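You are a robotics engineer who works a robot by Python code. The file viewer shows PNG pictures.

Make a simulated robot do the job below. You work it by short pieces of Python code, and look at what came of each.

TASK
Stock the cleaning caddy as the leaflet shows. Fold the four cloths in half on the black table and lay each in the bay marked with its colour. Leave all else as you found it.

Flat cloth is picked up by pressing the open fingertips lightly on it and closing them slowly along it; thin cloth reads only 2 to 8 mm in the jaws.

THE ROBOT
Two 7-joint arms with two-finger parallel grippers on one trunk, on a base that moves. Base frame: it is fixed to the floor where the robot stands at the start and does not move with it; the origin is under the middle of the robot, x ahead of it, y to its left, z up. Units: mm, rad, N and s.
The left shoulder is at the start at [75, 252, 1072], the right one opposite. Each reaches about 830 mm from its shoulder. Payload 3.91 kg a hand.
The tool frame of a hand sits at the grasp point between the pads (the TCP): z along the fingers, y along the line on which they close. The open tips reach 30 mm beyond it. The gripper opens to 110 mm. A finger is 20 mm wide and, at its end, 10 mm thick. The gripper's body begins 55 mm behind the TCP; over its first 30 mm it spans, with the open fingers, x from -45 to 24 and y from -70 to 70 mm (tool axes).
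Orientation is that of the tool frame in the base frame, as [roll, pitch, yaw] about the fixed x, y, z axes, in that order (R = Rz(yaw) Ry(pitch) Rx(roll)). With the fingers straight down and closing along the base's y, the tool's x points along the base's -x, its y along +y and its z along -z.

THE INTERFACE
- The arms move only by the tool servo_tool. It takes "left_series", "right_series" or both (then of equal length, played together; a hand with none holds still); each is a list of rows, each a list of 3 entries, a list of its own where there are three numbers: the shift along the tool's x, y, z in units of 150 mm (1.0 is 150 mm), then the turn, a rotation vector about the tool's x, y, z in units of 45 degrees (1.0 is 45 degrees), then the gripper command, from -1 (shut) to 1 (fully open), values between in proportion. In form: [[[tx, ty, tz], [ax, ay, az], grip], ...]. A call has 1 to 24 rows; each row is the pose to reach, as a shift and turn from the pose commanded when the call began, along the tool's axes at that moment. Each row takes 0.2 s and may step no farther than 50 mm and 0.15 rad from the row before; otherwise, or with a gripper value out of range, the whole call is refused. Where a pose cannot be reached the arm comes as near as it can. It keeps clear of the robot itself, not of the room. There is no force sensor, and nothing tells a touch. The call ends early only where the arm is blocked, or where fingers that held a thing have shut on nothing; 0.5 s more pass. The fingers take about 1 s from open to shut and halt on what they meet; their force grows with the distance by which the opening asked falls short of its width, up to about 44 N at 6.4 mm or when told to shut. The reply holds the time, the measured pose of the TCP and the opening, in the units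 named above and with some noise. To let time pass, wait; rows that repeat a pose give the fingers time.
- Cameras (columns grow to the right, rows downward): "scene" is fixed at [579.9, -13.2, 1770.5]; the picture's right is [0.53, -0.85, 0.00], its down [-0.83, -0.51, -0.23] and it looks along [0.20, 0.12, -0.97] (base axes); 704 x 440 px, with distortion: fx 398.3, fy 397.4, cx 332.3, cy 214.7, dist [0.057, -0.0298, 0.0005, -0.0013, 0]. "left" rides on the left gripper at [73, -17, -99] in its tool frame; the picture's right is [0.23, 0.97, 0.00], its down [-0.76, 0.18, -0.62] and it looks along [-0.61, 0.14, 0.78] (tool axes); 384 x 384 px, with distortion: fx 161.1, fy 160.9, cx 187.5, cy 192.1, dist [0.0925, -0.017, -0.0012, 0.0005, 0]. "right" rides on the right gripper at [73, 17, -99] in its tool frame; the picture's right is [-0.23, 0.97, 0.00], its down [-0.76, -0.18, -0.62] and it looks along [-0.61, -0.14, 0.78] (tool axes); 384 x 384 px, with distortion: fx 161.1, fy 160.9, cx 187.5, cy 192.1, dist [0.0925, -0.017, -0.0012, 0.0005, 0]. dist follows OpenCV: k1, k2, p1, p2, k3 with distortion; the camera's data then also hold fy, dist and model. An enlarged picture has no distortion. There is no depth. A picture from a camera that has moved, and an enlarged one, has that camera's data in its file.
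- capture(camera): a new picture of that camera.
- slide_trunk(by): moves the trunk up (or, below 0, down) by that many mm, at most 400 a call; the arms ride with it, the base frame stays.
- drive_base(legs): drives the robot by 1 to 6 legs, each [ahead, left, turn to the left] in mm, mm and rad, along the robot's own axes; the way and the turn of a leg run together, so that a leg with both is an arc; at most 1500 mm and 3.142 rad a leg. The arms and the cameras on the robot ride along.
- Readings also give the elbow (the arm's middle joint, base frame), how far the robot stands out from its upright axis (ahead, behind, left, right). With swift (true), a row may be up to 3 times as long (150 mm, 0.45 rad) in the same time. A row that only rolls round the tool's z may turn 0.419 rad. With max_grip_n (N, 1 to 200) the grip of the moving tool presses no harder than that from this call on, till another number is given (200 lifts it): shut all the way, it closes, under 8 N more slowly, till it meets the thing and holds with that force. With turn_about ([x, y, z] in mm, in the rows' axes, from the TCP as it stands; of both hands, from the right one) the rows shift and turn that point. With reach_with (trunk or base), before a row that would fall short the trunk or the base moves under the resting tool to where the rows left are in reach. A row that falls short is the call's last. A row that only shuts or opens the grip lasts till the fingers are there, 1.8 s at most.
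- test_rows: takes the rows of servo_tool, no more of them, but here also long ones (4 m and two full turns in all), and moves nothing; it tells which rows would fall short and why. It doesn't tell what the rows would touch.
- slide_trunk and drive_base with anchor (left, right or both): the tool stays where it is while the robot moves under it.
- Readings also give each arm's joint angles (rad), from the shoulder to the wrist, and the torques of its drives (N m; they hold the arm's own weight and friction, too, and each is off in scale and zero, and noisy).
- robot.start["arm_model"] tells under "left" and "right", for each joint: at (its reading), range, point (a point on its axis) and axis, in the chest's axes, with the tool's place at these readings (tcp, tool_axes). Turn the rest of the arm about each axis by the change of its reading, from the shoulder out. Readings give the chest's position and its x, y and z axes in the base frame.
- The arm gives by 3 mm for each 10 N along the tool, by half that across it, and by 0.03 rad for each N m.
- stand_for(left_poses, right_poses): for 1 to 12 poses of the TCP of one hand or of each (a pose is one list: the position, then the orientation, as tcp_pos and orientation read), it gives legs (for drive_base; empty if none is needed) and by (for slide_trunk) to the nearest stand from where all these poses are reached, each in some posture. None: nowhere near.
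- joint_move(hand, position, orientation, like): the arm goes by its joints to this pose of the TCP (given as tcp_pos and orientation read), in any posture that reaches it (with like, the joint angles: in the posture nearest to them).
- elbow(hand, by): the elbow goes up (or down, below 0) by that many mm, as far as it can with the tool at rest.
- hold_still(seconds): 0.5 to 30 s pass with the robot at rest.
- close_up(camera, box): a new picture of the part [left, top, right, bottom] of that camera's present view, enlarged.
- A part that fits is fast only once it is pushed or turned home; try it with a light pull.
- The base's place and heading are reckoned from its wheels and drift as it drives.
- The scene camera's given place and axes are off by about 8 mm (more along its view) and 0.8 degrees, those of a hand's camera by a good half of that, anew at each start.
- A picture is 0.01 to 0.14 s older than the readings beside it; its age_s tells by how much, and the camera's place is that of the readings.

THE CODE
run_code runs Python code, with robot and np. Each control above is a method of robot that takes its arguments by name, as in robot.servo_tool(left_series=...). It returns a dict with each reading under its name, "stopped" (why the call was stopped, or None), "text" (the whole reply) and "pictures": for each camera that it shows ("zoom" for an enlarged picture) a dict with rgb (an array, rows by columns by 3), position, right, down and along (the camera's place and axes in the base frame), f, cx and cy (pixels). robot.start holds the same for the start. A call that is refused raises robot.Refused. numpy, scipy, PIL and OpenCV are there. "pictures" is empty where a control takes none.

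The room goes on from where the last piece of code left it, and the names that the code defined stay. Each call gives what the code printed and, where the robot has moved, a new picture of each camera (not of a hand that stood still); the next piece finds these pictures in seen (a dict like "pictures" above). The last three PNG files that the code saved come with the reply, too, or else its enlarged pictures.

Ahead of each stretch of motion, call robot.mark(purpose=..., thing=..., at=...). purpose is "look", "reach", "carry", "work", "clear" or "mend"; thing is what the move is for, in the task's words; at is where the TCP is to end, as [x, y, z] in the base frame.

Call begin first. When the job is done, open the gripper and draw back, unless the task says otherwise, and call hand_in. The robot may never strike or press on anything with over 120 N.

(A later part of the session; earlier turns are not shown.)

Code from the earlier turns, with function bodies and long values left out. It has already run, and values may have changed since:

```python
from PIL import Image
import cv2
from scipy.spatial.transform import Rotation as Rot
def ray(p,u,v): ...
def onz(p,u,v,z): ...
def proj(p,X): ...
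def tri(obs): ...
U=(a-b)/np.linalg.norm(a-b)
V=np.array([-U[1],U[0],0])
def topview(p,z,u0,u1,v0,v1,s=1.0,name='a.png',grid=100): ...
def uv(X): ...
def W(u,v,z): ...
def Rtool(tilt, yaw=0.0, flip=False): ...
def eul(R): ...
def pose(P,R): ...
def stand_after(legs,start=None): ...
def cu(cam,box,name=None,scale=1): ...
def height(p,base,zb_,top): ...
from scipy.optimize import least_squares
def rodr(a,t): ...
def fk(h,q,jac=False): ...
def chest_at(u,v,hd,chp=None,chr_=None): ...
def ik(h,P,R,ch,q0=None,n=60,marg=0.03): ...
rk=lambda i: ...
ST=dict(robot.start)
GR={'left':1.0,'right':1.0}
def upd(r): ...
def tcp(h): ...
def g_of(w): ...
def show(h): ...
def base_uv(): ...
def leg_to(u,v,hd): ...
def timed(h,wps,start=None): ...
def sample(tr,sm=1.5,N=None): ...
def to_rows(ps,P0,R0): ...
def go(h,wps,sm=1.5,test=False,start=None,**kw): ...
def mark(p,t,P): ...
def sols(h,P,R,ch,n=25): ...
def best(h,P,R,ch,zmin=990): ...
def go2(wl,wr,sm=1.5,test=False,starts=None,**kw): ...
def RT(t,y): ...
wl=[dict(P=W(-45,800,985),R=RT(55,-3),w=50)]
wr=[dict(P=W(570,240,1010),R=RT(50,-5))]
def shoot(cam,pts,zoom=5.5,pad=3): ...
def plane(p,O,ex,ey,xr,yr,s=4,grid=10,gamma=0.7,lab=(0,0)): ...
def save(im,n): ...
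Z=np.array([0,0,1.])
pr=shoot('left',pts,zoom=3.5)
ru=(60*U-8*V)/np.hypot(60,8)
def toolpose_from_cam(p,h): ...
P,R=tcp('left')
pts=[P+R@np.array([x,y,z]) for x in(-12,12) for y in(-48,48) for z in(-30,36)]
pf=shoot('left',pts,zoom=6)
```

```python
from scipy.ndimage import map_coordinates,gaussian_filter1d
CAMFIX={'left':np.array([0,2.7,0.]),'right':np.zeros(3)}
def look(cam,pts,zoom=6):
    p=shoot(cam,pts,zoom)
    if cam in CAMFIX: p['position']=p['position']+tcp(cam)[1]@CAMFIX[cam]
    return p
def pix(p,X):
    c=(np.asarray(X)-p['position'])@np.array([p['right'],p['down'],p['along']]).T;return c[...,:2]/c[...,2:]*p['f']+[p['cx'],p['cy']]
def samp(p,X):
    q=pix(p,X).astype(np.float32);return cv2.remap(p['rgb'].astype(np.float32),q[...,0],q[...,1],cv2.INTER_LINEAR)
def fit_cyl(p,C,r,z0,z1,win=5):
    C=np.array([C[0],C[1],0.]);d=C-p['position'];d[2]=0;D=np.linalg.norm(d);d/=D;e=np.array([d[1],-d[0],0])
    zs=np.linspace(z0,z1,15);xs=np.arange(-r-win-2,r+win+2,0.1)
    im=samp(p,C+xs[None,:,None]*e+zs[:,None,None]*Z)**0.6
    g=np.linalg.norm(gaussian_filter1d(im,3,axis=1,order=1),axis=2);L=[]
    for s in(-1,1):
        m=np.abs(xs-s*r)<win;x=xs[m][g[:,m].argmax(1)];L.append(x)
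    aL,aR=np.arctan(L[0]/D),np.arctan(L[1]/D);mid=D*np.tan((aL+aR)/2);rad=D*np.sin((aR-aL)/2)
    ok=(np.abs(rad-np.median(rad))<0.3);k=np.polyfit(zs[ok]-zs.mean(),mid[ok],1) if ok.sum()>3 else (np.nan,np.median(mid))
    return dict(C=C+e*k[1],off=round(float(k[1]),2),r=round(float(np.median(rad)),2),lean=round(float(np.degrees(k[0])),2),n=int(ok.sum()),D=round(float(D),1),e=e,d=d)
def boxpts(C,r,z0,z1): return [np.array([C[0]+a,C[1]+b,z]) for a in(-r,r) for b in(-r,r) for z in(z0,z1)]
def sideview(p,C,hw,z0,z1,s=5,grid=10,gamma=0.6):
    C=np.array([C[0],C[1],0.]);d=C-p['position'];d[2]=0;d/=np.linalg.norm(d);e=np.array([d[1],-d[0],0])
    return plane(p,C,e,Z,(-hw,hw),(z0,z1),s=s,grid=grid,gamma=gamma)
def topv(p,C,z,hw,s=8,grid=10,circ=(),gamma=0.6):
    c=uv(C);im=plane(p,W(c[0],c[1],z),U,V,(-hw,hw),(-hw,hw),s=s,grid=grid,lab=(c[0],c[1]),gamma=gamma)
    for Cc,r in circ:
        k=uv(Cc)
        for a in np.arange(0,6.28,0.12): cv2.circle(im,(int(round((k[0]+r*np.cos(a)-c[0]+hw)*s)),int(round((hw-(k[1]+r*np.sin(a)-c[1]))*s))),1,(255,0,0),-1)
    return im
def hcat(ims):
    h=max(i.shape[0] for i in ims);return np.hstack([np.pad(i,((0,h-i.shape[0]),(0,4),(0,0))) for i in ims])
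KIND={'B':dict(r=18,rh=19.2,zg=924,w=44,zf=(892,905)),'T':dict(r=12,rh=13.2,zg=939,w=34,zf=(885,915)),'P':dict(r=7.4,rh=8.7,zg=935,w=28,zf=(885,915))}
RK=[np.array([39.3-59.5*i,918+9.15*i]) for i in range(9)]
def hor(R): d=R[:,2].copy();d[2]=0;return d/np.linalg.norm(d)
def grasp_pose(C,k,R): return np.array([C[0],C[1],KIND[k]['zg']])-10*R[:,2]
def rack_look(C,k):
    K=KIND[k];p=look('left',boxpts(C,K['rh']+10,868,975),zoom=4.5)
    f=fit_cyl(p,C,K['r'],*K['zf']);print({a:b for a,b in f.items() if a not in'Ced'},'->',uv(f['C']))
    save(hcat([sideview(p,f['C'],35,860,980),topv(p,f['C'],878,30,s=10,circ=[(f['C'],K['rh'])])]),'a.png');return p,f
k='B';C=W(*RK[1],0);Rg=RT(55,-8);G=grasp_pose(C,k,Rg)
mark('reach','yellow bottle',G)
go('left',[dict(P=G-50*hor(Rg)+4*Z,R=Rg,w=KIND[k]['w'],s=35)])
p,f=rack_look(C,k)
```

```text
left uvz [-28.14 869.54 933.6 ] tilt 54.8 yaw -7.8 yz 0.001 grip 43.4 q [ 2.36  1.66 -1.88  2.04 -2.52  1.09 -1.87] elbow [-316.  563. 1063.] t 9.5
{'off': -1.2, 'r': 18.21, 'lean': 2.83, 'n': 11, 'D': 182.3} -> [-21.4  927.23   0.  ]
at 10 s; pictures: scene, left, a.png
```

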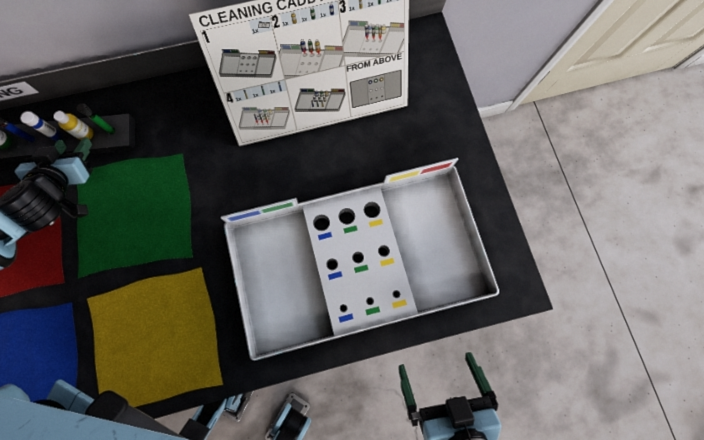

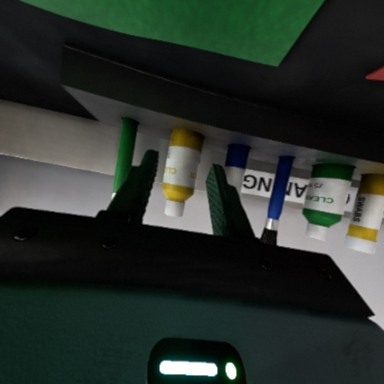

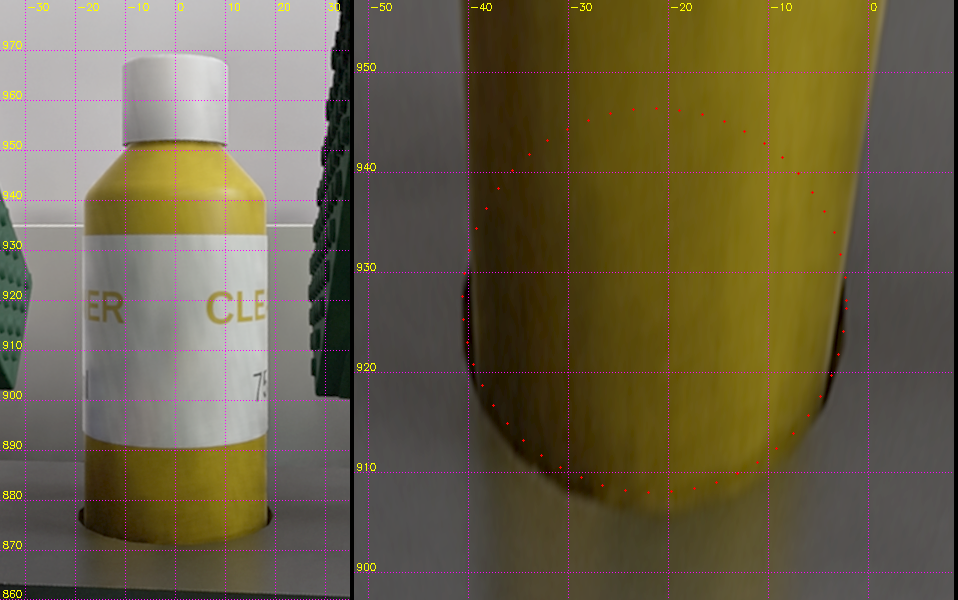

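```python
C=W(-21.5,926,0);G=grasp_pose(C,k,Rg)
go('left',[dict(P=G,R=Rg,s=25)],sm=1.2)
def grip(h,w,**kw):
    g=-1. if w<=0 else g_of(w)
    r=upd(robot.servo_tool(**{h+'_series':[[[0,0,0],[0,0,0],g]]},**kw));GR[h]=g;show(h);return r
grip('left',0,max_grip_n=25)
p0=look('left',boxpts(C,30,865,945),zoom=4.5);P0g,R0g=tcp('left')
f=fit_cyl(p0,C,18.2,880,895);print(f)
save(hcat([sideview(p0,f['C'],35,860,980),topv(p0,f['C'],878,30,s=10,circ=[(C,19.2)])]),'a.png')
print(ST['left_joint torques'])
```

```text
left uvz [-23.23 917.6  929.9 ] tilt 55.3 yaw -7.9 yz -0.000 grip 43.4 q [ 2.32  1.56 -1.87  1.85 -2.5   0.98 -1.9 ] elbow [-294.  584. 1070.] t 11.3
left uvz [-23.37 917.61 929.9 ] tilt 55.3 yaw -7.8 yz -0.000 grip 35.0 q [ 2.32  1.56 -1.87  1.85 -2.5   0.98 -1.9 ] elbow [-294.  584. 1070.] t 12.4
{'C': array([625.32, 683.3 ,   0.  ]), 'off': 0.09, 'r': 17.93, 'lean': -0.29, 'n': 12, 'D': 132.6, 'e': array([ 0.69, -0.72,  0.  ]), 'd': array([0.72, 0.69, 0.  ])}
[7.57, -2.77, 6.53, 0.07, -0.52, -0.21, 0.04]
at 12 s; pictures: scene, left, a.png
```

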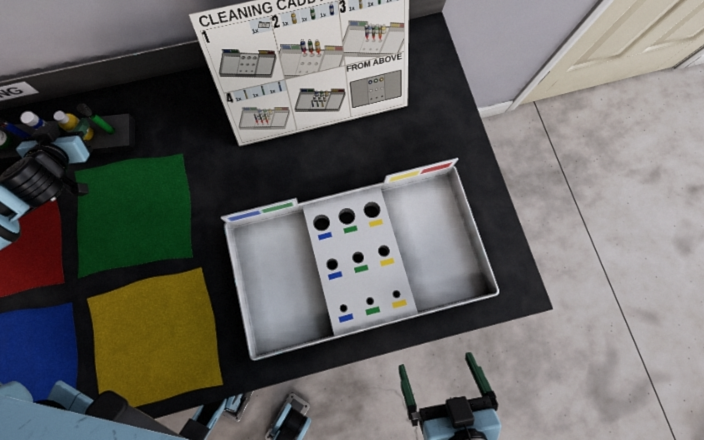

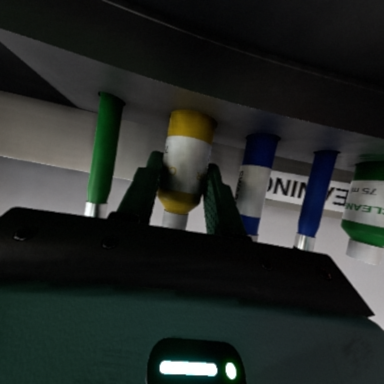

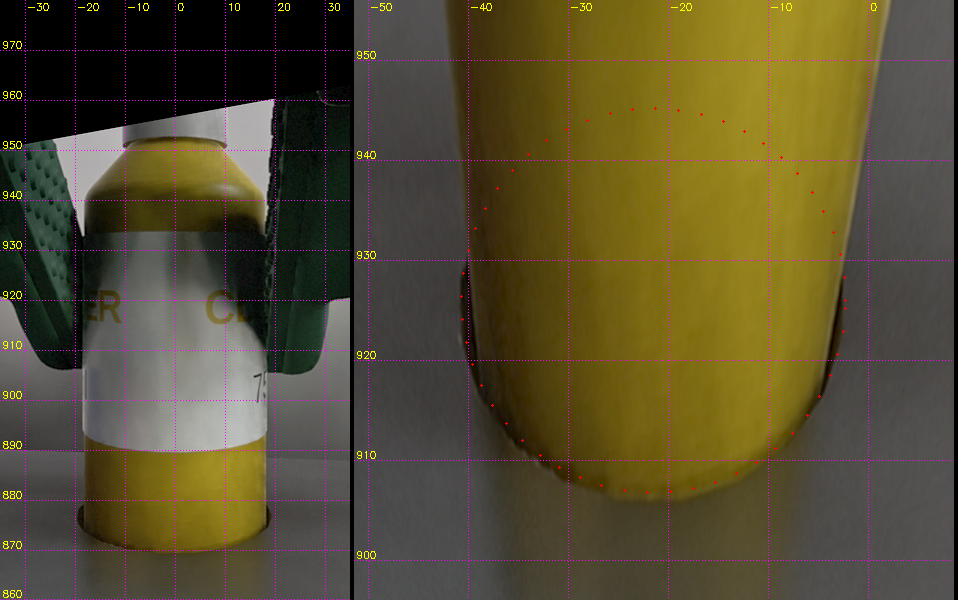

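```python
def fit_circle(p,C,z,r,win=4,angs=None,sign=1,it=3,tol=0.35):
    C=np.array([C[0],C[1],z],float)
    A=np.radians(np.arange(0,360,4.) if angs is None else angs)
    for k_ in range(it):
        rs=np.arange(r-win-1.5,r+win+1.5,0.1);D=np.cos(A)[:,None]*U+np.sin(A)[:,None]*V
        im=samp(p,C+D[:,None,:]*rs[None,:,None]).mean(2)
        g=sign*gaussian_filter1d(im,3,axis=1,order=1);g[:,:15]=-9;g[:,-15:]=-9
        # outermost strong edge
        e=[]
        for row in g:
            pk=[j for j in range(15,len(row)-15) if row[j]>=row[j-1] and row[j]>row[j+1] and row[j]>0.45*row.max()]
            e.append(rs[pk[-1]] if pk else np.nan)
        e=np.array(e);ok=np.isfinite(e)
        M=np.c_[np.cos(A),np.sin(A),np.ones(len(A))]
        s=least_squares(lambda x:(M@x-e)[ok],[0,0,r],loss='cauchy',f_scale=tol)
        C=C+s.x[0]*U+s.x[1]*V;r=s.x[2];win=max(1.5,win*0.5)
    return C,r,float(np.mean(np.abs(s.fun)<0.5))
pts=[W(u,v,888) for u in (400,650) for v in (330,640)]
pR=look('right',pts,zoom=6);print(pR['n'],uv(pR['position']))
save(plane(pR,W(0,0,888),U,V,(400,650),(320,650),s=3,grid=20),'a.png')
mid=W(0,0,0)
Rp=RT(55,-72)
wps=[dict(P=G+45*Z,s=25),dict(P=W(10,860,1000)),dict(P=W(250,600,1005),R=RT(55,-55)),dict(P=W(560,570,990),R=Rp)]
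go('left',wps,test=True);
```

```text
12 [ 542.99  117.94 1018.3 ]
20 rows; every row is in reach
at 12 s; pictures: scene, a.png
```

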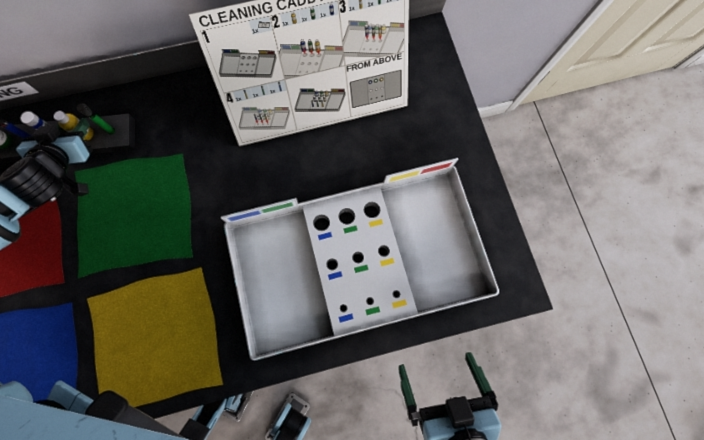

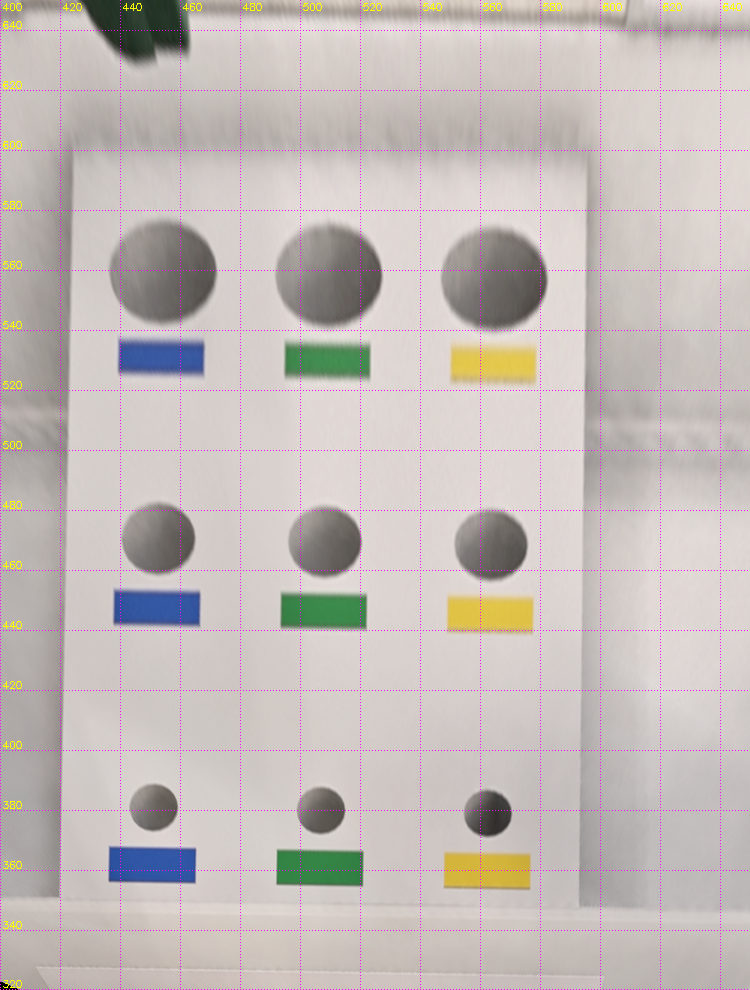

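```python
ZD=877.5
KH={'B':19.3,'T':13.3,'P':8.8}
HR={}
for n,(u,v) in dict(Bb=(454,559.5),Bg=(509.5,558.5),By=(564.5,557),Tb=(452.7,470.5),Tg=(508,469.5),Ty=(563.5,468.5),Pb=(451,381),Pg=(507,380),Py=(562.5,379)).items():
    X=W(u,v,888);o=pR['position'];X=o+(X-o)*(o[2]-ZD)/(o[2]-888)
    c,r_,q=fit_circle(pR,X,ZD,KH[n[0]]);HR[n]=c;print(n,uv(c),round(r_,2),round(q,2))
Rp=RT(55,-70)
Ph=W(572,582,0);Ph=np.array([Ph[0],Ph[1],987.])-8*hor(Rp)-6*hor(Rp)
mark('carry','yellow bottle',grasp_pose(W(572,582,0),'B',Rp))
go('left',[dict(P=tcp('left')[0]+45*Z,s=22),dict(P=W(10,860,1000)),dict(P=W(250,590,1005),R=RT(55,-55)),dict(P=W(480,570,995),R=Rp),dict(P=Ph,s=35)])
```

```text
Bb [447.01 595.15 877.5 ] 19.02 0.87
Bg [506.76 593.93 877.5 ] 18.99 0.79
By [566.25 592.59 877.5 ] 18.88 0.86
Tb [445.36 499.03 877.5 ] 13.01 0.99
Tg [505.32 497.88 877.5 ] 12.94 1.0
Ty [565.18 496.68 877.5 ] 12.9 1.0
Pb [443.68 402.16 877.5 ] 8.55 1.0
Pg [503.91 401.09 877.5 ] 8.52 1.0
Py [564.   400.02 877.5 ] 8.46 1.0
left uvz [557.25 574.6  988.1 ] tilt 54.9 yaw -70.3 yz 0.000 grip 35.0 q [ 2.31  0.23 -1.75  1.43 -2.18  0.81 -2.07] elbow [ 114.  601. 1125.] t 17.2
at 17 s; pictures: scene, left
```

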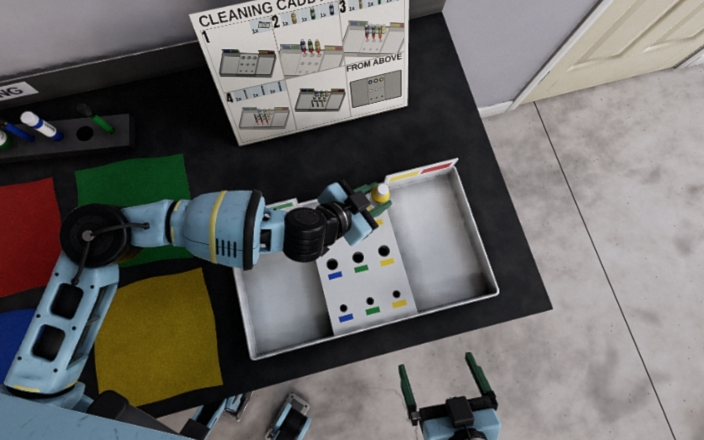

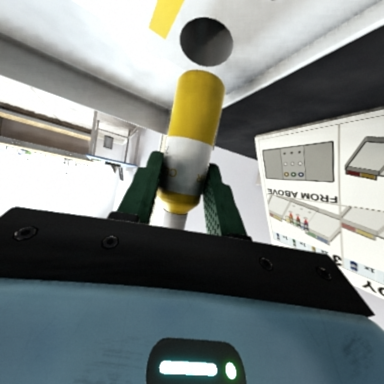

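```python
KIND['B'].update(r=18.0,rh=19.0);KIND['T'].update(rh=13.0);KIND['P'].update(rh=8.5)
def align(name,Hg,zbot,r=None,fig=True):
    K=KIND[name[0]];r=r or K['r'];P,R=tcp('left');A=P+10*R[:,2]
    pl=look('left',boxpts(Hg,K['rh']+8,ZD,ZD)+boxpts(A,r+6,zbot-5,zbot+45),zoom=4)
    h,rh,q=fit_circle(pl,Hg,ZD,K['rh'],win=8)
    o=pl['position'];hs=o+(h-o)*K['rh']/rh
    f=fit_cyl(pl,A,r,zbot+6,zbot+28);cs=o+(f['C']-o)*r/f['r']
    print('L hole',uv(h),'r %.2f q %.2f'%(rh,q),'by size',uv(hs))
    print('L item',uv(f['C'])[:2],'r',f['r'],'lean',f['lean'],f['n'],'by size',uv(cs)[:2])
    hr=HR[name];pr_=look('right',boxpts(hr,K['rh']+14,ZD-3,zbot+60),zoom=6)
    hr2,rh2,q2=fit_circle(pr_,hr,ZD,K['rh'],win=3)
    Ar=hr+(f['C']-hs)*[1,1,0]
    fr=fit_cyl(pr_,Ar,r,zbot+6,zbot+28,win=6)
    fr2=fit_cyl(pr_,fr['C'],r,zbot+6,zbot+45,win=3)
    print('R hole',uv(hr2),'r %.2f q %.2f'%(rh2,q2),'R item',uv(fr['C'])[:2],'r',fr['r'],'lean',fr['lean'],fr2['lean'],fr['n'])
    dl=(hs-f['C'])@f['e'];dr=(hr2-fr['C'])@fr['e']
    d=np.linalg.solve([f['e'][:2],fr['e'][:2]],[dl,dr]);d=np.array([*d,0])
    print('move: two views',uv(d)[:2],' left only',uv(hs-cs)[:2],uv(h-f['C'])[:2])
    if fig: save(hcat([topv(pl,h,ZD,28,s=6,circ=[(h,rh)]),sideview(pl,f['C'],30,zbot-25,zbot+75,s=4.5),sideview(pr_,hr2,35,ZD-15,zbot+65,s=4.5)]),'a.png')
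    return dict(d=d,h=h,hs=hs,f=f,fr=fr,pl=pl,pr=pr_)
m=align('By',W(572,582,0),988-78)
```

```text
L hole [570.79 577.56 877.5 ] r 20.71 q 1.00 by size [560.46 572.79 886.36]
L item [564.99 577.28] r 19.1 lean -0.03 11 by size [558.1  573.96]
R hole [566.54 592.16 877.5 ] r 18.89 q 0.79 R item [569.43 597.17] r 18.49 lean 5.8 4.35 11
move: two views [-2.82 -3.67]  left only [ 2.36 -1.17] [5.81 0.28]
at 17 s; pictures: a.png
```

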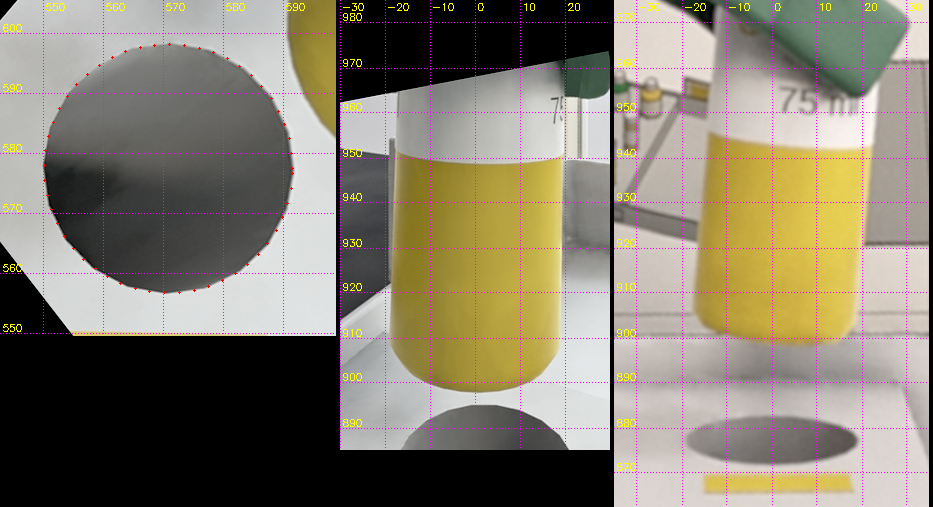

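```python
P,R=tcp('left')
pq=look('right',[W(u,v,z) for u in(380,620) for v in(480,620) for z in(870,1060)],zoom=4)
hd_=hor(R)
save(plane(pq,W(566,592,0),hd_,Z,(-190,50),(865,1060),s=4.5,grid=20),'a.png')
print(uv(P),uv(P+R@np.array([73,-17,-99])))
for zz_ in ((910,925),(925,940),(910,950)):
    print(fit_cyl(m['pr'],m['fr']['C'],18.4,*zz_,win=4))
# apparent radius up the bottle, left camera
pl=look('left',boxpts(P+10*R[:,2],26,895,1015),zoom=5)
for z_ in (915,925,935,945,955):
    f=fit_cyl(pl,P+10*R[:,2],19,z_-3,z_+3,win=3);print(z_,f['r'],f['off'],f['n'])
save(sideview(pl,P+10*R[:,2],35,890,1020,s=6),'b.png')
```

```text
[557.25 574.6  988.1 ] [447.22 517.11 985.32]
{'C': array([823.47,  37.96,   0.  ]), 'off': -1.24, 'r': 18.09, 'lean': 5.21, 'n': 9, 'D': 479.7, 'e': array([ 0.68, -0.73,  0.  ]), 'd': array([0.73, 0.68, 0.  ])}
{'C': array([824.71,  36.63,   0.  ]), 'off': 0.58, 'r': 18.49, 'lean': 4.62, 'n': 14, 'D': 479.7, 'e': array([ 0.68, -0.73,  0.  ]), 'd': array([0.73, 0.68, 0.  ])}
{'C': array([824.48,  36.87,   0.  ]), 'off': 0.25, 'r': 18.49, 'lean': 5.79, 'n': 9, 'D': 479.7, 'e': array([ 0.68, -0.73,  0.  ]), 'd': array([0.73, 0.68, 0.  ])}
915 18.57 -0.06 15
925 19.05 0.05 14
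935 19.1 0.07 15
945 18.61 0.74 14
955 18.47 1.03 8
at 17 s; pictures: a.png, b.png
```

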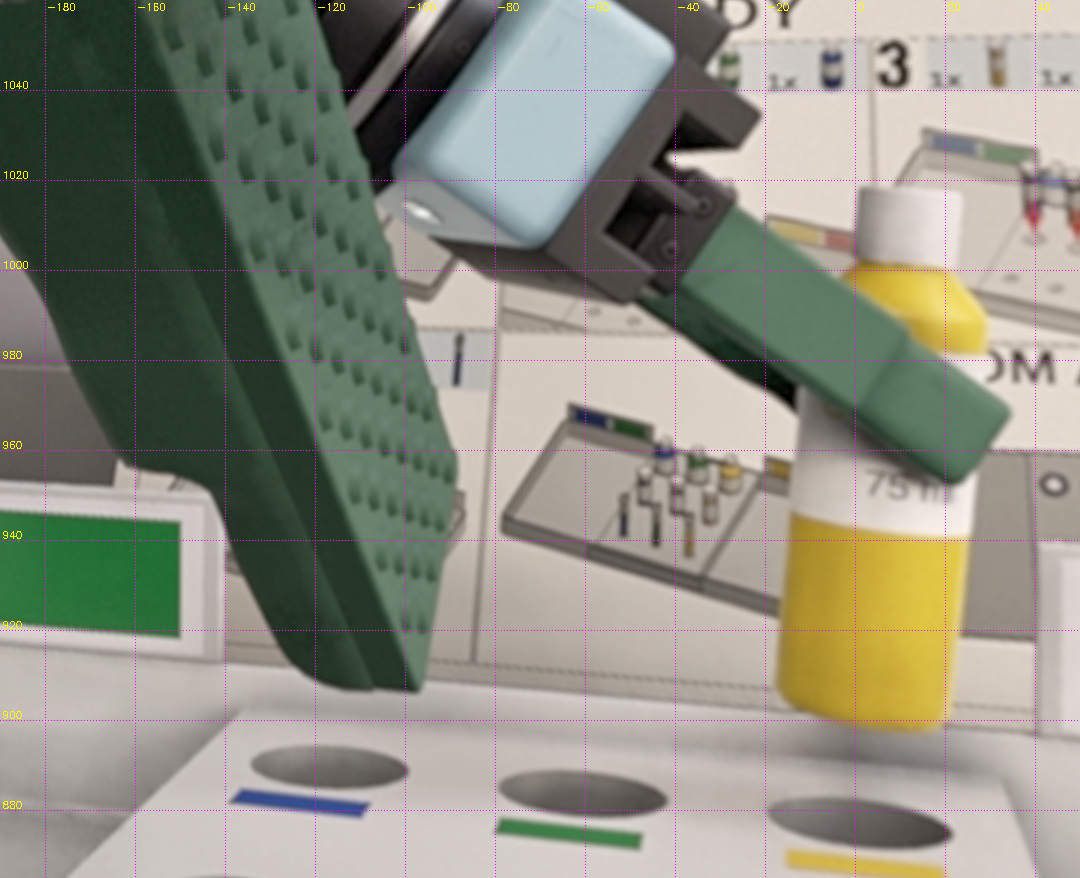

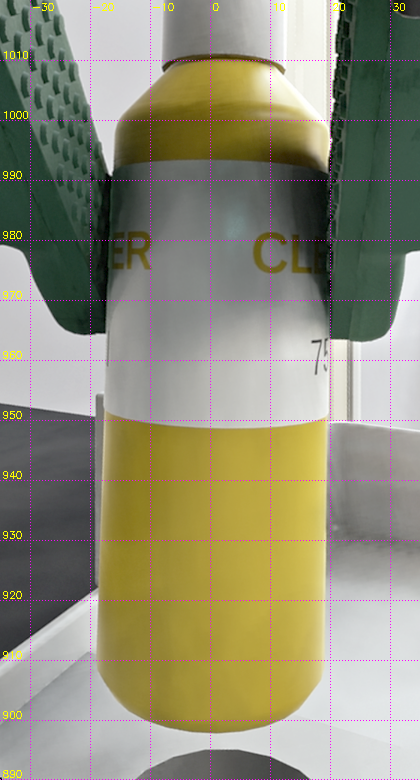

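```python
def pivot(h,F,dtilt,shift,droll=0.):
    P,R=tcp(h);d=hor(R);ax=np.array([d[1],-d[0],0])   # +dtilt swings the foot forward
    Q=Rot.from_rotvec(ax*np.radians(dtilt)+d*np.radians(droll)).as_matrix()
    return F+Q@(P-F)+shift,Q@R
Pn,Rn=pivot('left',W(561.3,575.5,912),5.3,W(-0.8,-2.7,-19))
go('left',[dict(P=Pn,R=Rn,s=12,a=0.05)],sm=1.2)
ZDL=886.4
def align(name,Hg,gap,r=None,fig=True):
    K=KIND[name[0]];r=r or K['r'];P,R=tcp('left');A=P+10*R[:,2];zb=ZDL+gap
    pl=look('left',boxpts(Hg,K['rh']+8,ZDL,ZDL)+boxpts(A,r+8,zb-5,zb+50),zoom=4)
    o=pl['position'];v=uv(Hg-o);a0=np.degrees(np.arctan2(v[1],v[0]))
    h,rh,q=fit_circle(pl,Hg,ZDL,K['rh'],win=7 if gap>15 else 3,angs=None if gap>20 else a0+np.arange(75,286,3.))
    f=fit_cyl(pl,A,r,zb+8,zb+30)
    fl=f['C']+f['e']*np.tan(np.radians(f['lean']))*(-19)
    print('L hole',uv(h),'r %.2f q %.2f'%(rh,q),'| item',uv(f['C'])[:2],'r',f['r'],'lean',f['lean'],f['n'])
    hr=HR[name];zr=ZD+gap;pr_=look('right',boxpts(hr,K['rh']+14,ZD-3,zr+125),zoom=6)
    Ar=hr+(f['C']-h)*[1,1,0]
    fr=fit_cyl(pr_,Ar,r,zr+8,zr+36,win=6);fr=fit_cyl(pr_,fr['C'],r,zr+8,zr+36,win=2.5)
    frf=fr['C']+fr['e']*np.tan(np.radians(fr['lean']))*(-22)
    print('R hole',uv(hr),'| item',uv(fr['C'])[:2],'r',fr['r'],'lean',fr['lean'],fr['n'])
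    dl=(h-fl)@f['e'];dr=(hr-frf)@fr['e']
    d=np.array([*np.linalg.solve([f['e'][:2],fr['e'][:2]],[dl,dr]),0])
    print('move foot',uv(d)[:2],'dl %.2f dr %.2f'%(dl,dr))
    if fig: save(hcat([topv(pl,h,ZDL,26,s=6,circ=[(h,rh)]),sideview(pl,h,28,ZDL-25,zb+75,s=5),sideview(pr_,hr,30,ZD-12,zr+125,s=5)]),'a.png')
    return dict(d=d,h=h,f=f,fr=fr,pl=pl,pr=pr_)
m=align('By',W(560.5,572.8,0),6.5,r=18.2)
```

```text
left uvz [549.58 570.03 968.3 ] tilt 60.5 yaw -70.4 yz -0.003 grip 35.0 q [ 2.24  0.28 -1.75  1.53 -2.44  0.8  -1.89] elbow [ 103.  612. 1103.] t 18.4
L hole [559.97 572.04 886.4 ] r 18.92 q 0.99 | item [558.3  571.86] r 17.88 lean 3.93 5
R hole [566.25 592.59 877.5 ] | item [566.29 592.34] r 17.99 lean -1.87 15
move foot [-0.89 -2.5 ] dl 1.87 dr -0.77
at 18 s; pictures: scene, left, a.png
```

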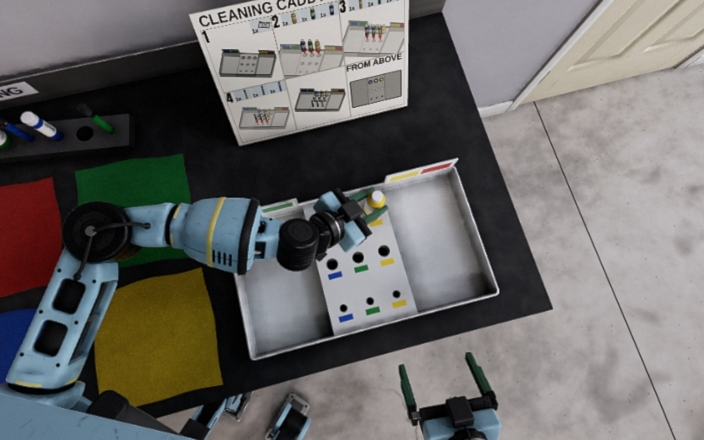

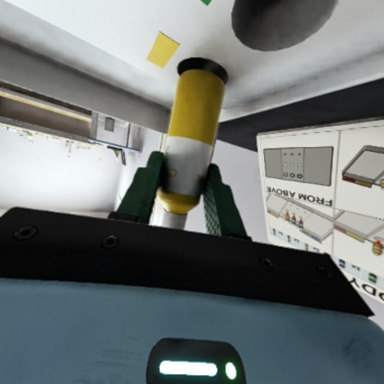

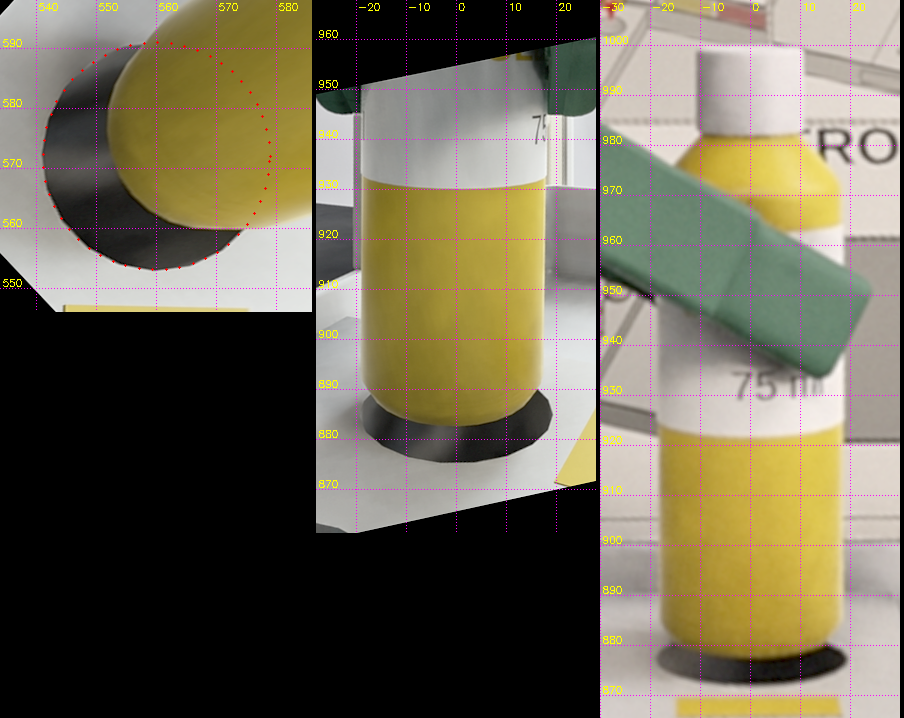

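```python
def chest(): return np.array(ST['chest position'],float),np.array(ST['chest axes'],float).T
def force(h,tau0):
    cp,cr=chest();J=fk(h,ST[h+'_joint angles'],True)[3][:3]/1000
    F=np.linalg.lstsq(J.T,np.array(ST[h+'_joint torques'])-tau0,rcond=None)[0]
    return uv(cr@F)
def rel(h,d,s=8,sm=1.0,**kw):
    P,R=tcp(h);return go(h,[dict(P=P+d,s=s)],sm=sm,**kw)
tau0=np.array(ST['left_joint torques']);P,R=tcp('left')
e=m['f']['e'];dd=np.array([*np.linalg.solve([e[:2],m['fr']['e'][:2]],[0.7,0]),0])
go('left',[dict(P=P+dd-2*Z,s=4,T=1),dict(P=P+dd-31*Z,s=8)],sm=1.0)
print(tau0,ST['left_joint torques'],force('left',tau0))
def side(name,n='a.png',top=135):
    pr_=look('right',boxpts(HR[name],35,ZD-8,ZD+top),zoom=6)
    im=sideview(pr_,HR[name],35,ZD-12,ZD+top,s=5)
    if n: save(im,n)
    return im
side('By');
```

```text
left uvz [549.21 569.26 936.6 ] tilt 60.4 yaw -70.5 yz -0.004 grip 35.0 q [ 2.19  0.27 -1.79  1.52 -2.52  0.78 -1.83] elbow [ 106.  611. 1088.] t 20.0
[16.66  0.19  6.62 -1.48 -0.53 -0.3  -0.05] [16.47, 0.78, 6.73, -0.33, -0.68, -0.29, 0.03] [-6.17 -1.64  1.29]
at 20 s; pictures: scene, left, a.png
```

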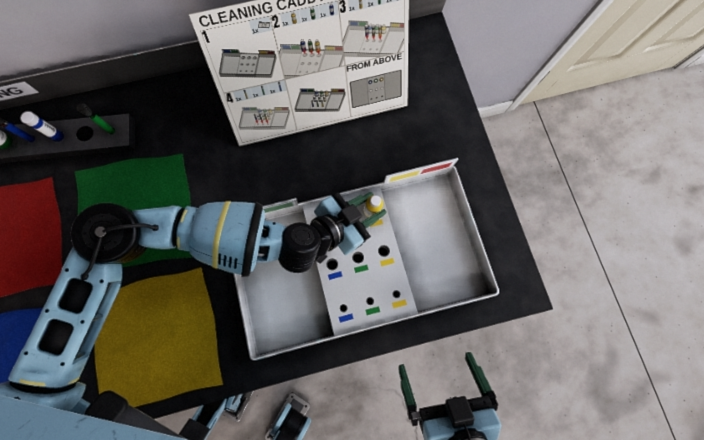

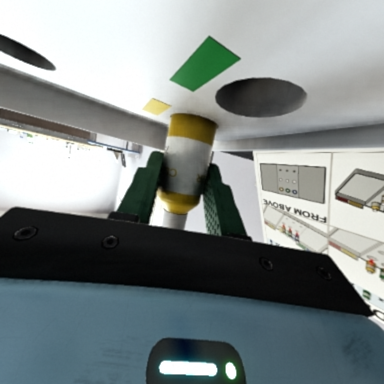

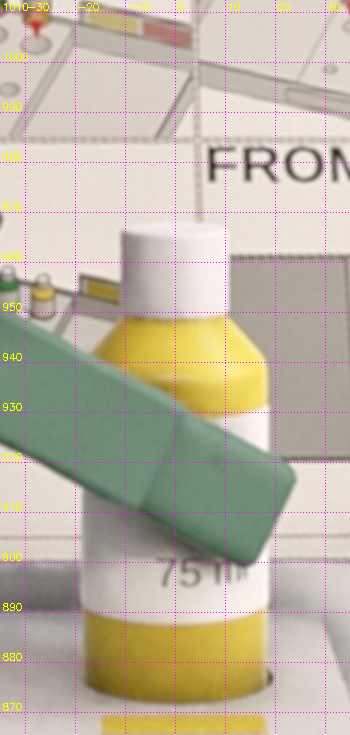

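```python
i0=side('By',None)
tau0=np.array(ST['left_joint torques'])
rel('left',-5*Z,s=3)
print(ST['left_joint torques'],force('left',tau0))
save(hcat([i0,side('By',None)]),'a.png')
```

```text
left uvz [549.22 569.68 932.5 ] tilt 60.4 yaw -70.4 yz -0.003 grip 35.0 q [ 2.18  0.27 -1.79  1.52 -2.53  0.78 -1.82] elbow [ 106.  612. 1085.] t 20.8
[16.2, -0.15, 6.29, -1.31, -0.64, -0.19, 0.0] [ 6.67  1.38 -2.16]
at 21 s; pictures: scene, left, a.png
```

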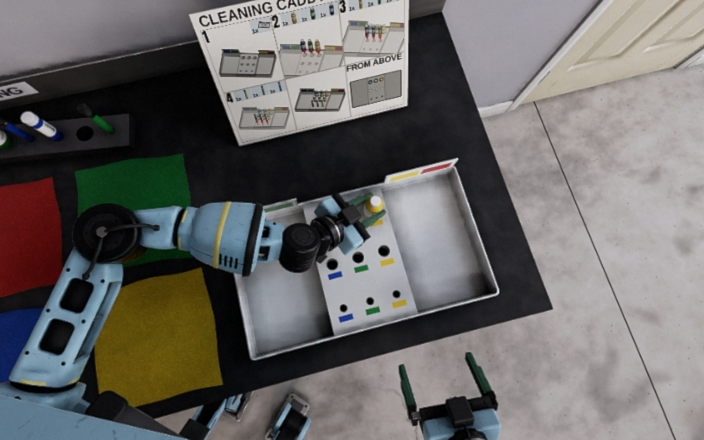

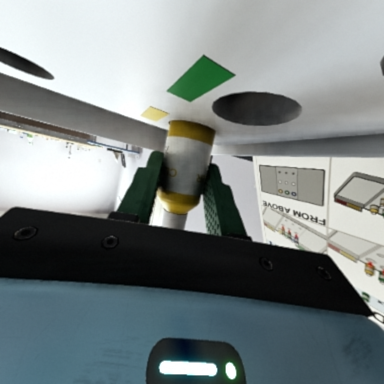

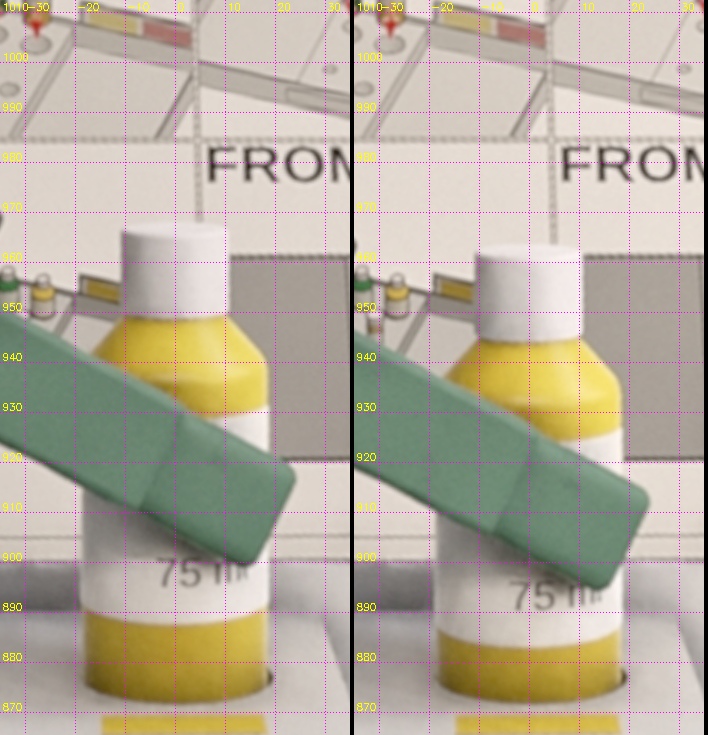

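```python
i0=side('By',None)
tau0=np.array(ST['left_joint torques'])
rel('left',-5*Z,s=3)
print(ST['left_joint torques'],force('left',tau0))
save(hcat([i0,side('By',None)]),'a.png')
pq=look('right',[W(u,v,z) for u in(400,620) for v in(480,620) for z in(870,960)],zoom=4)
save(plane(pq,W(566,540,0),U,Z,(-190,50),(865,990),s=4.5,grid=20),'b.png')
```

```text
left uvz [549.57 569.46 927.7 ] tilt 60.5 yaw -70.5 yz -0.004 grip 35.0 q [ 2.17  0.27 -1.79  1.52 -2.55  0.77 -1.81] elbow [ 107.  611. 1082.] t 22.1
[15.18, 0.73, 6.06, -0.4, -0.42, -0.14, 0.0] [-5.87 -1.12  0.07]
at 22 s; pictures: scene, left, a.png, b.png
```

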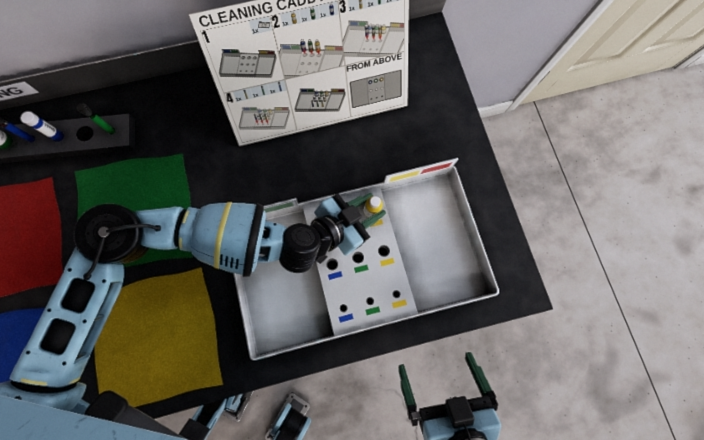

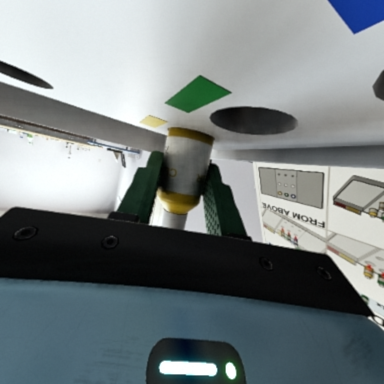

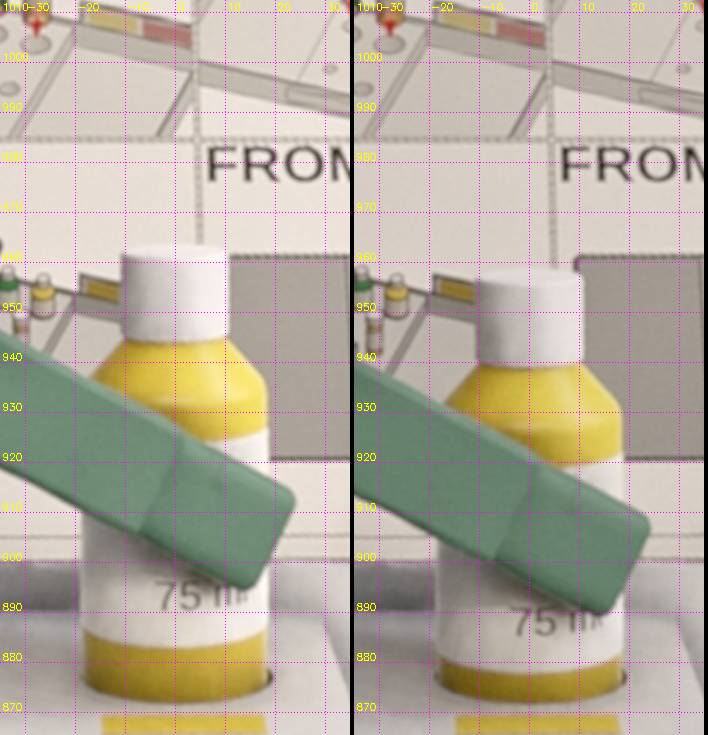

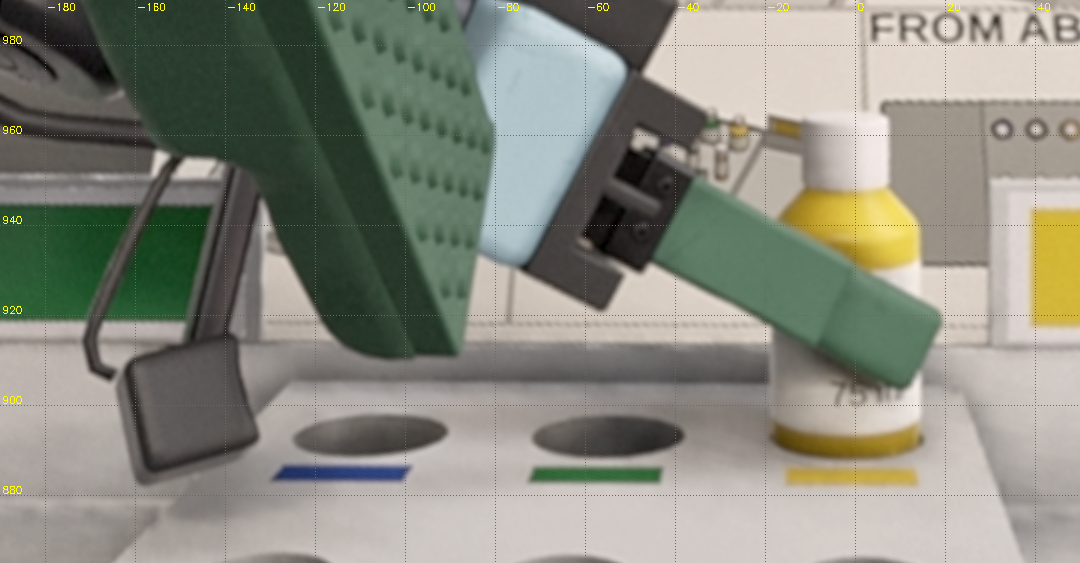

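```python
i0=side('By',None)
tau0=np.array(ST['left_joint torques'])
rel('left',-4*Z,s=3)
print(ST['left_joint torques'],force('left',tau0))
save(hcat([i0,side('By',None)]),'a.png')
```

```text
left uvz [549.64 569.25 927.6 ] tilt 60.8 yaw -70.4 yz -0.005 grip 35.0 q [ 2.17  0.27 -1.79  1.51 -2.56  0.77 -1.81] elbow [ 107.  611. 1081.] t 22.9
[11.73, 0.03, 3.84, 0.34, 0.31, 0.11, 0.02] [-0.14 -1.01 -5.44]
at 23 s; pictures: scene, a.png
```

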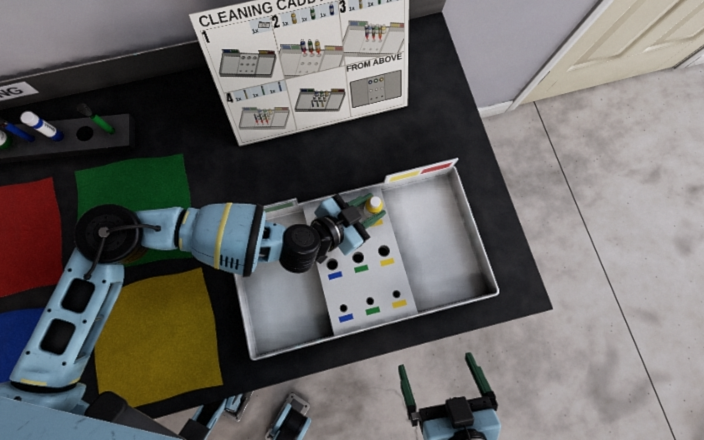

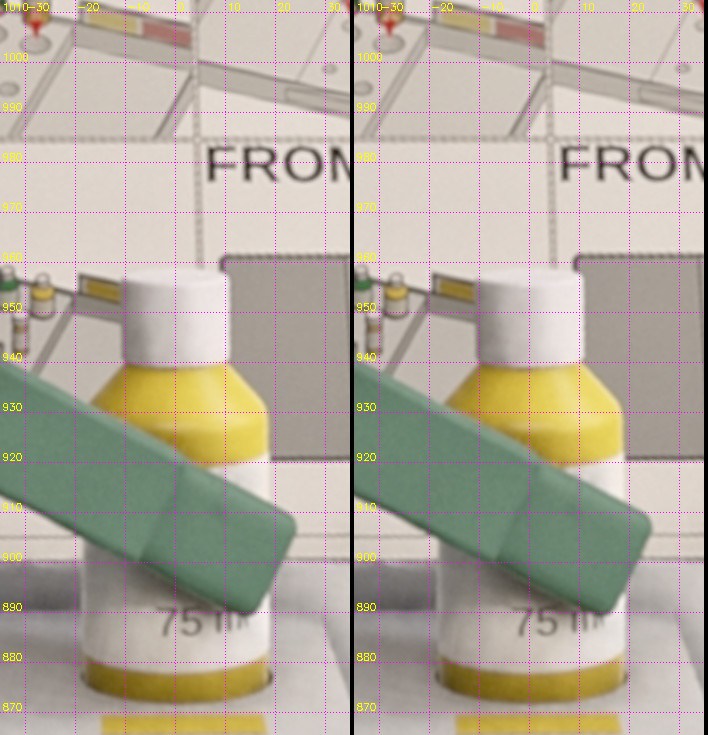

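```python
mark('work','yellow bottle',tcp('left')[0])
rel('left',-9*Z,s=4)
print(ST['left_joint torques'],force('left',tau0))
i1=side('By',None)
rel('left',16*Z,s=6)
print(ST['left_joint torques'],force('left',tau0))
save(hcat([i0,i1,side('By',None)]),'a.png')
```

```text
left uvz [549.64 569.39 926.9 ] tilt 61.6 yaw -70.4 yz -0.002 grip 35.0 q [ 2.16  0.27 -1.78  1.51 -2.59  0.77 -1.8 ] elbow [ 107.  611. 1077.] t 24.1
[5.26, -1.12, -0.88, 1.21, 1.73, 0.3, -0.03] [  1.27  -2.04 -16.43]
left uvz [550.35 569.37 930.  ] tilt 60.2 yaw -70.4 yz -0.001 grip 34.7 q [ 2.18  0.27 -1.79  1.51 -2.53  0.78 -1.83] elbow [ 108.  610. 1084.] t 25.4
[16.52, 0.57, 6.68, -0.28, -0.51, -0.15, 0.0] [-0.83 -0.46  2.11]
at 25 s; pictures: scene, a.png
```

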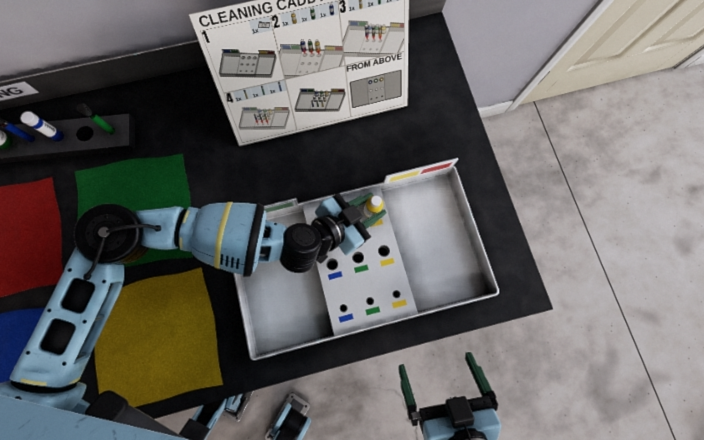

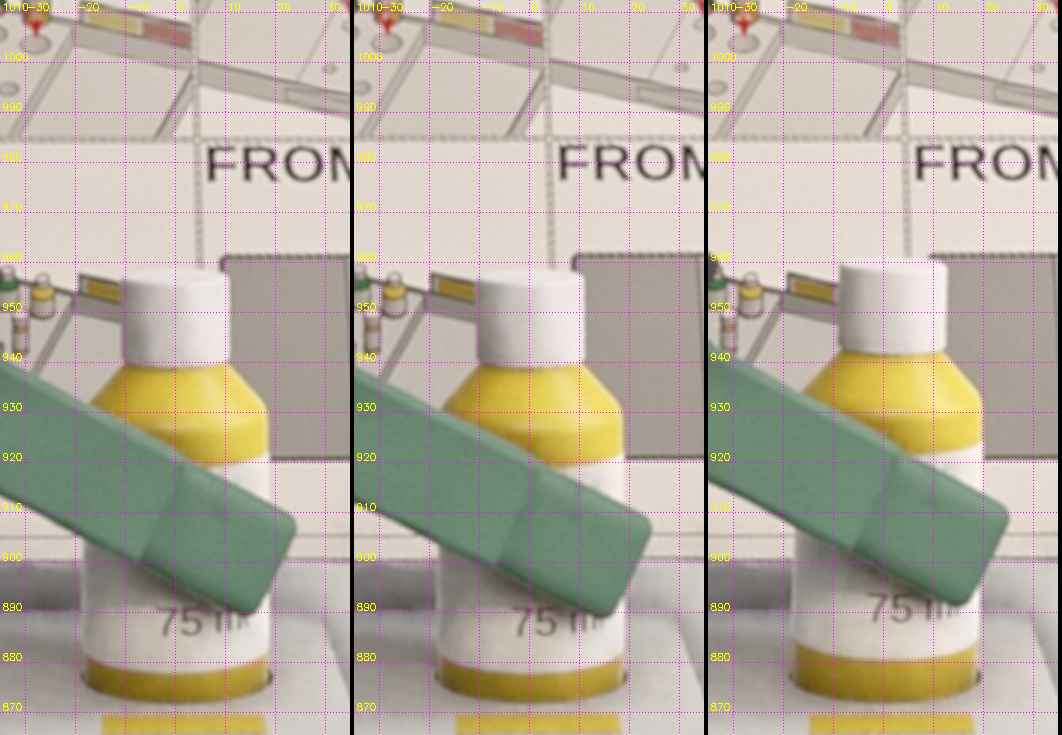

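```python
rel('left',-3.5*Z,s=4)
mark('clear','yellow bottle',tcp('left')[0])
grip('left',46)
def to_rack(i,k,yaw,name,first=True):
    global C,Rg,G
    C=W(*RK[i],0);Rg=RT(55,yaw);G=grasp_pose(C,k,Rg);P,R=tcp('left');u,v,z=uv(P)
    pre=G-50*hor(Rg)+4*Z
    wps=[dict(P=P-22*hor(R)+22*Z,s=18),dict(P=P-70*hor(R)+(1005-z)*Z,s=40),dict(P=W(250,max(v-10,520),1010),R=RT(55,-55)),
         dict(P=pre-75*hor(Rg)+45*Z,R=Rg,w=KIND[k]['w']),dict(P=pre,s=35)]
    mark('reach',name,G)
    return go('left',wps)
KIND['B'].update(zg=927,zf=(878,890))
k='B';to_rack(4,k,-5,'green bottle')
def rack_look(C,k):
    K=KIND[k];p=look('left',boxpts(C,K['rh']+10,868,995),zoom=4.5)
    f=fit_cyl(p,C,K['r'],*K['zf']);f=fit_cyl(p,f['C'],K['r'],*K['zf'],win=2.5);print({a:b for a,b in f.items() if a not in'Ced'},'->',uv(f['C']))
    save(hcat([sideview(p,f['C'],35,860,1000,s=4.3),topv(p,f['C'],877.5,30,s=10,circ=[(f['C'],K['rh'])]),side('By',None,105)]),'a.png');return p,f
p,f=rack_look(C,k)
```

```text
left uvz [550.85 569.58 927.4 ] tilt 60.4 yaw -70.5 yz -0.000 grip 34.7 q [ 2.17  0.27 -1.79  1.51 -2.54  0.78 -1.82] elbow [ 108.  610. 1082.] t 25.9
left uvz [550.42 569.3  925.9 ] tilt 60.5 yaw -70.3 yz 0.000 grip 45.9 q [ 2.17  0.27 -1.79  1.51 -2.55  0.78 -1.82] elbow [ 108.  610. 1081.] t 26.5
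left uvz [ 268.99  569.24 1004.4 ] tilt 55.1 yaw -55.1 yz -0.003 grip 42.8 q [ 2.42  0.94 -1.73  2.48 -2.36  1.31 -1.64] elbow [-111.  657. 1134.] t 29.7
{'off': -2.5, 'r': 17.99, 'lean': 0.0, 'n': 15, 'D': 599.0} -> [-204.54  949.9     0.  ]
at 30 s; pictures: scene, left, a.png
```

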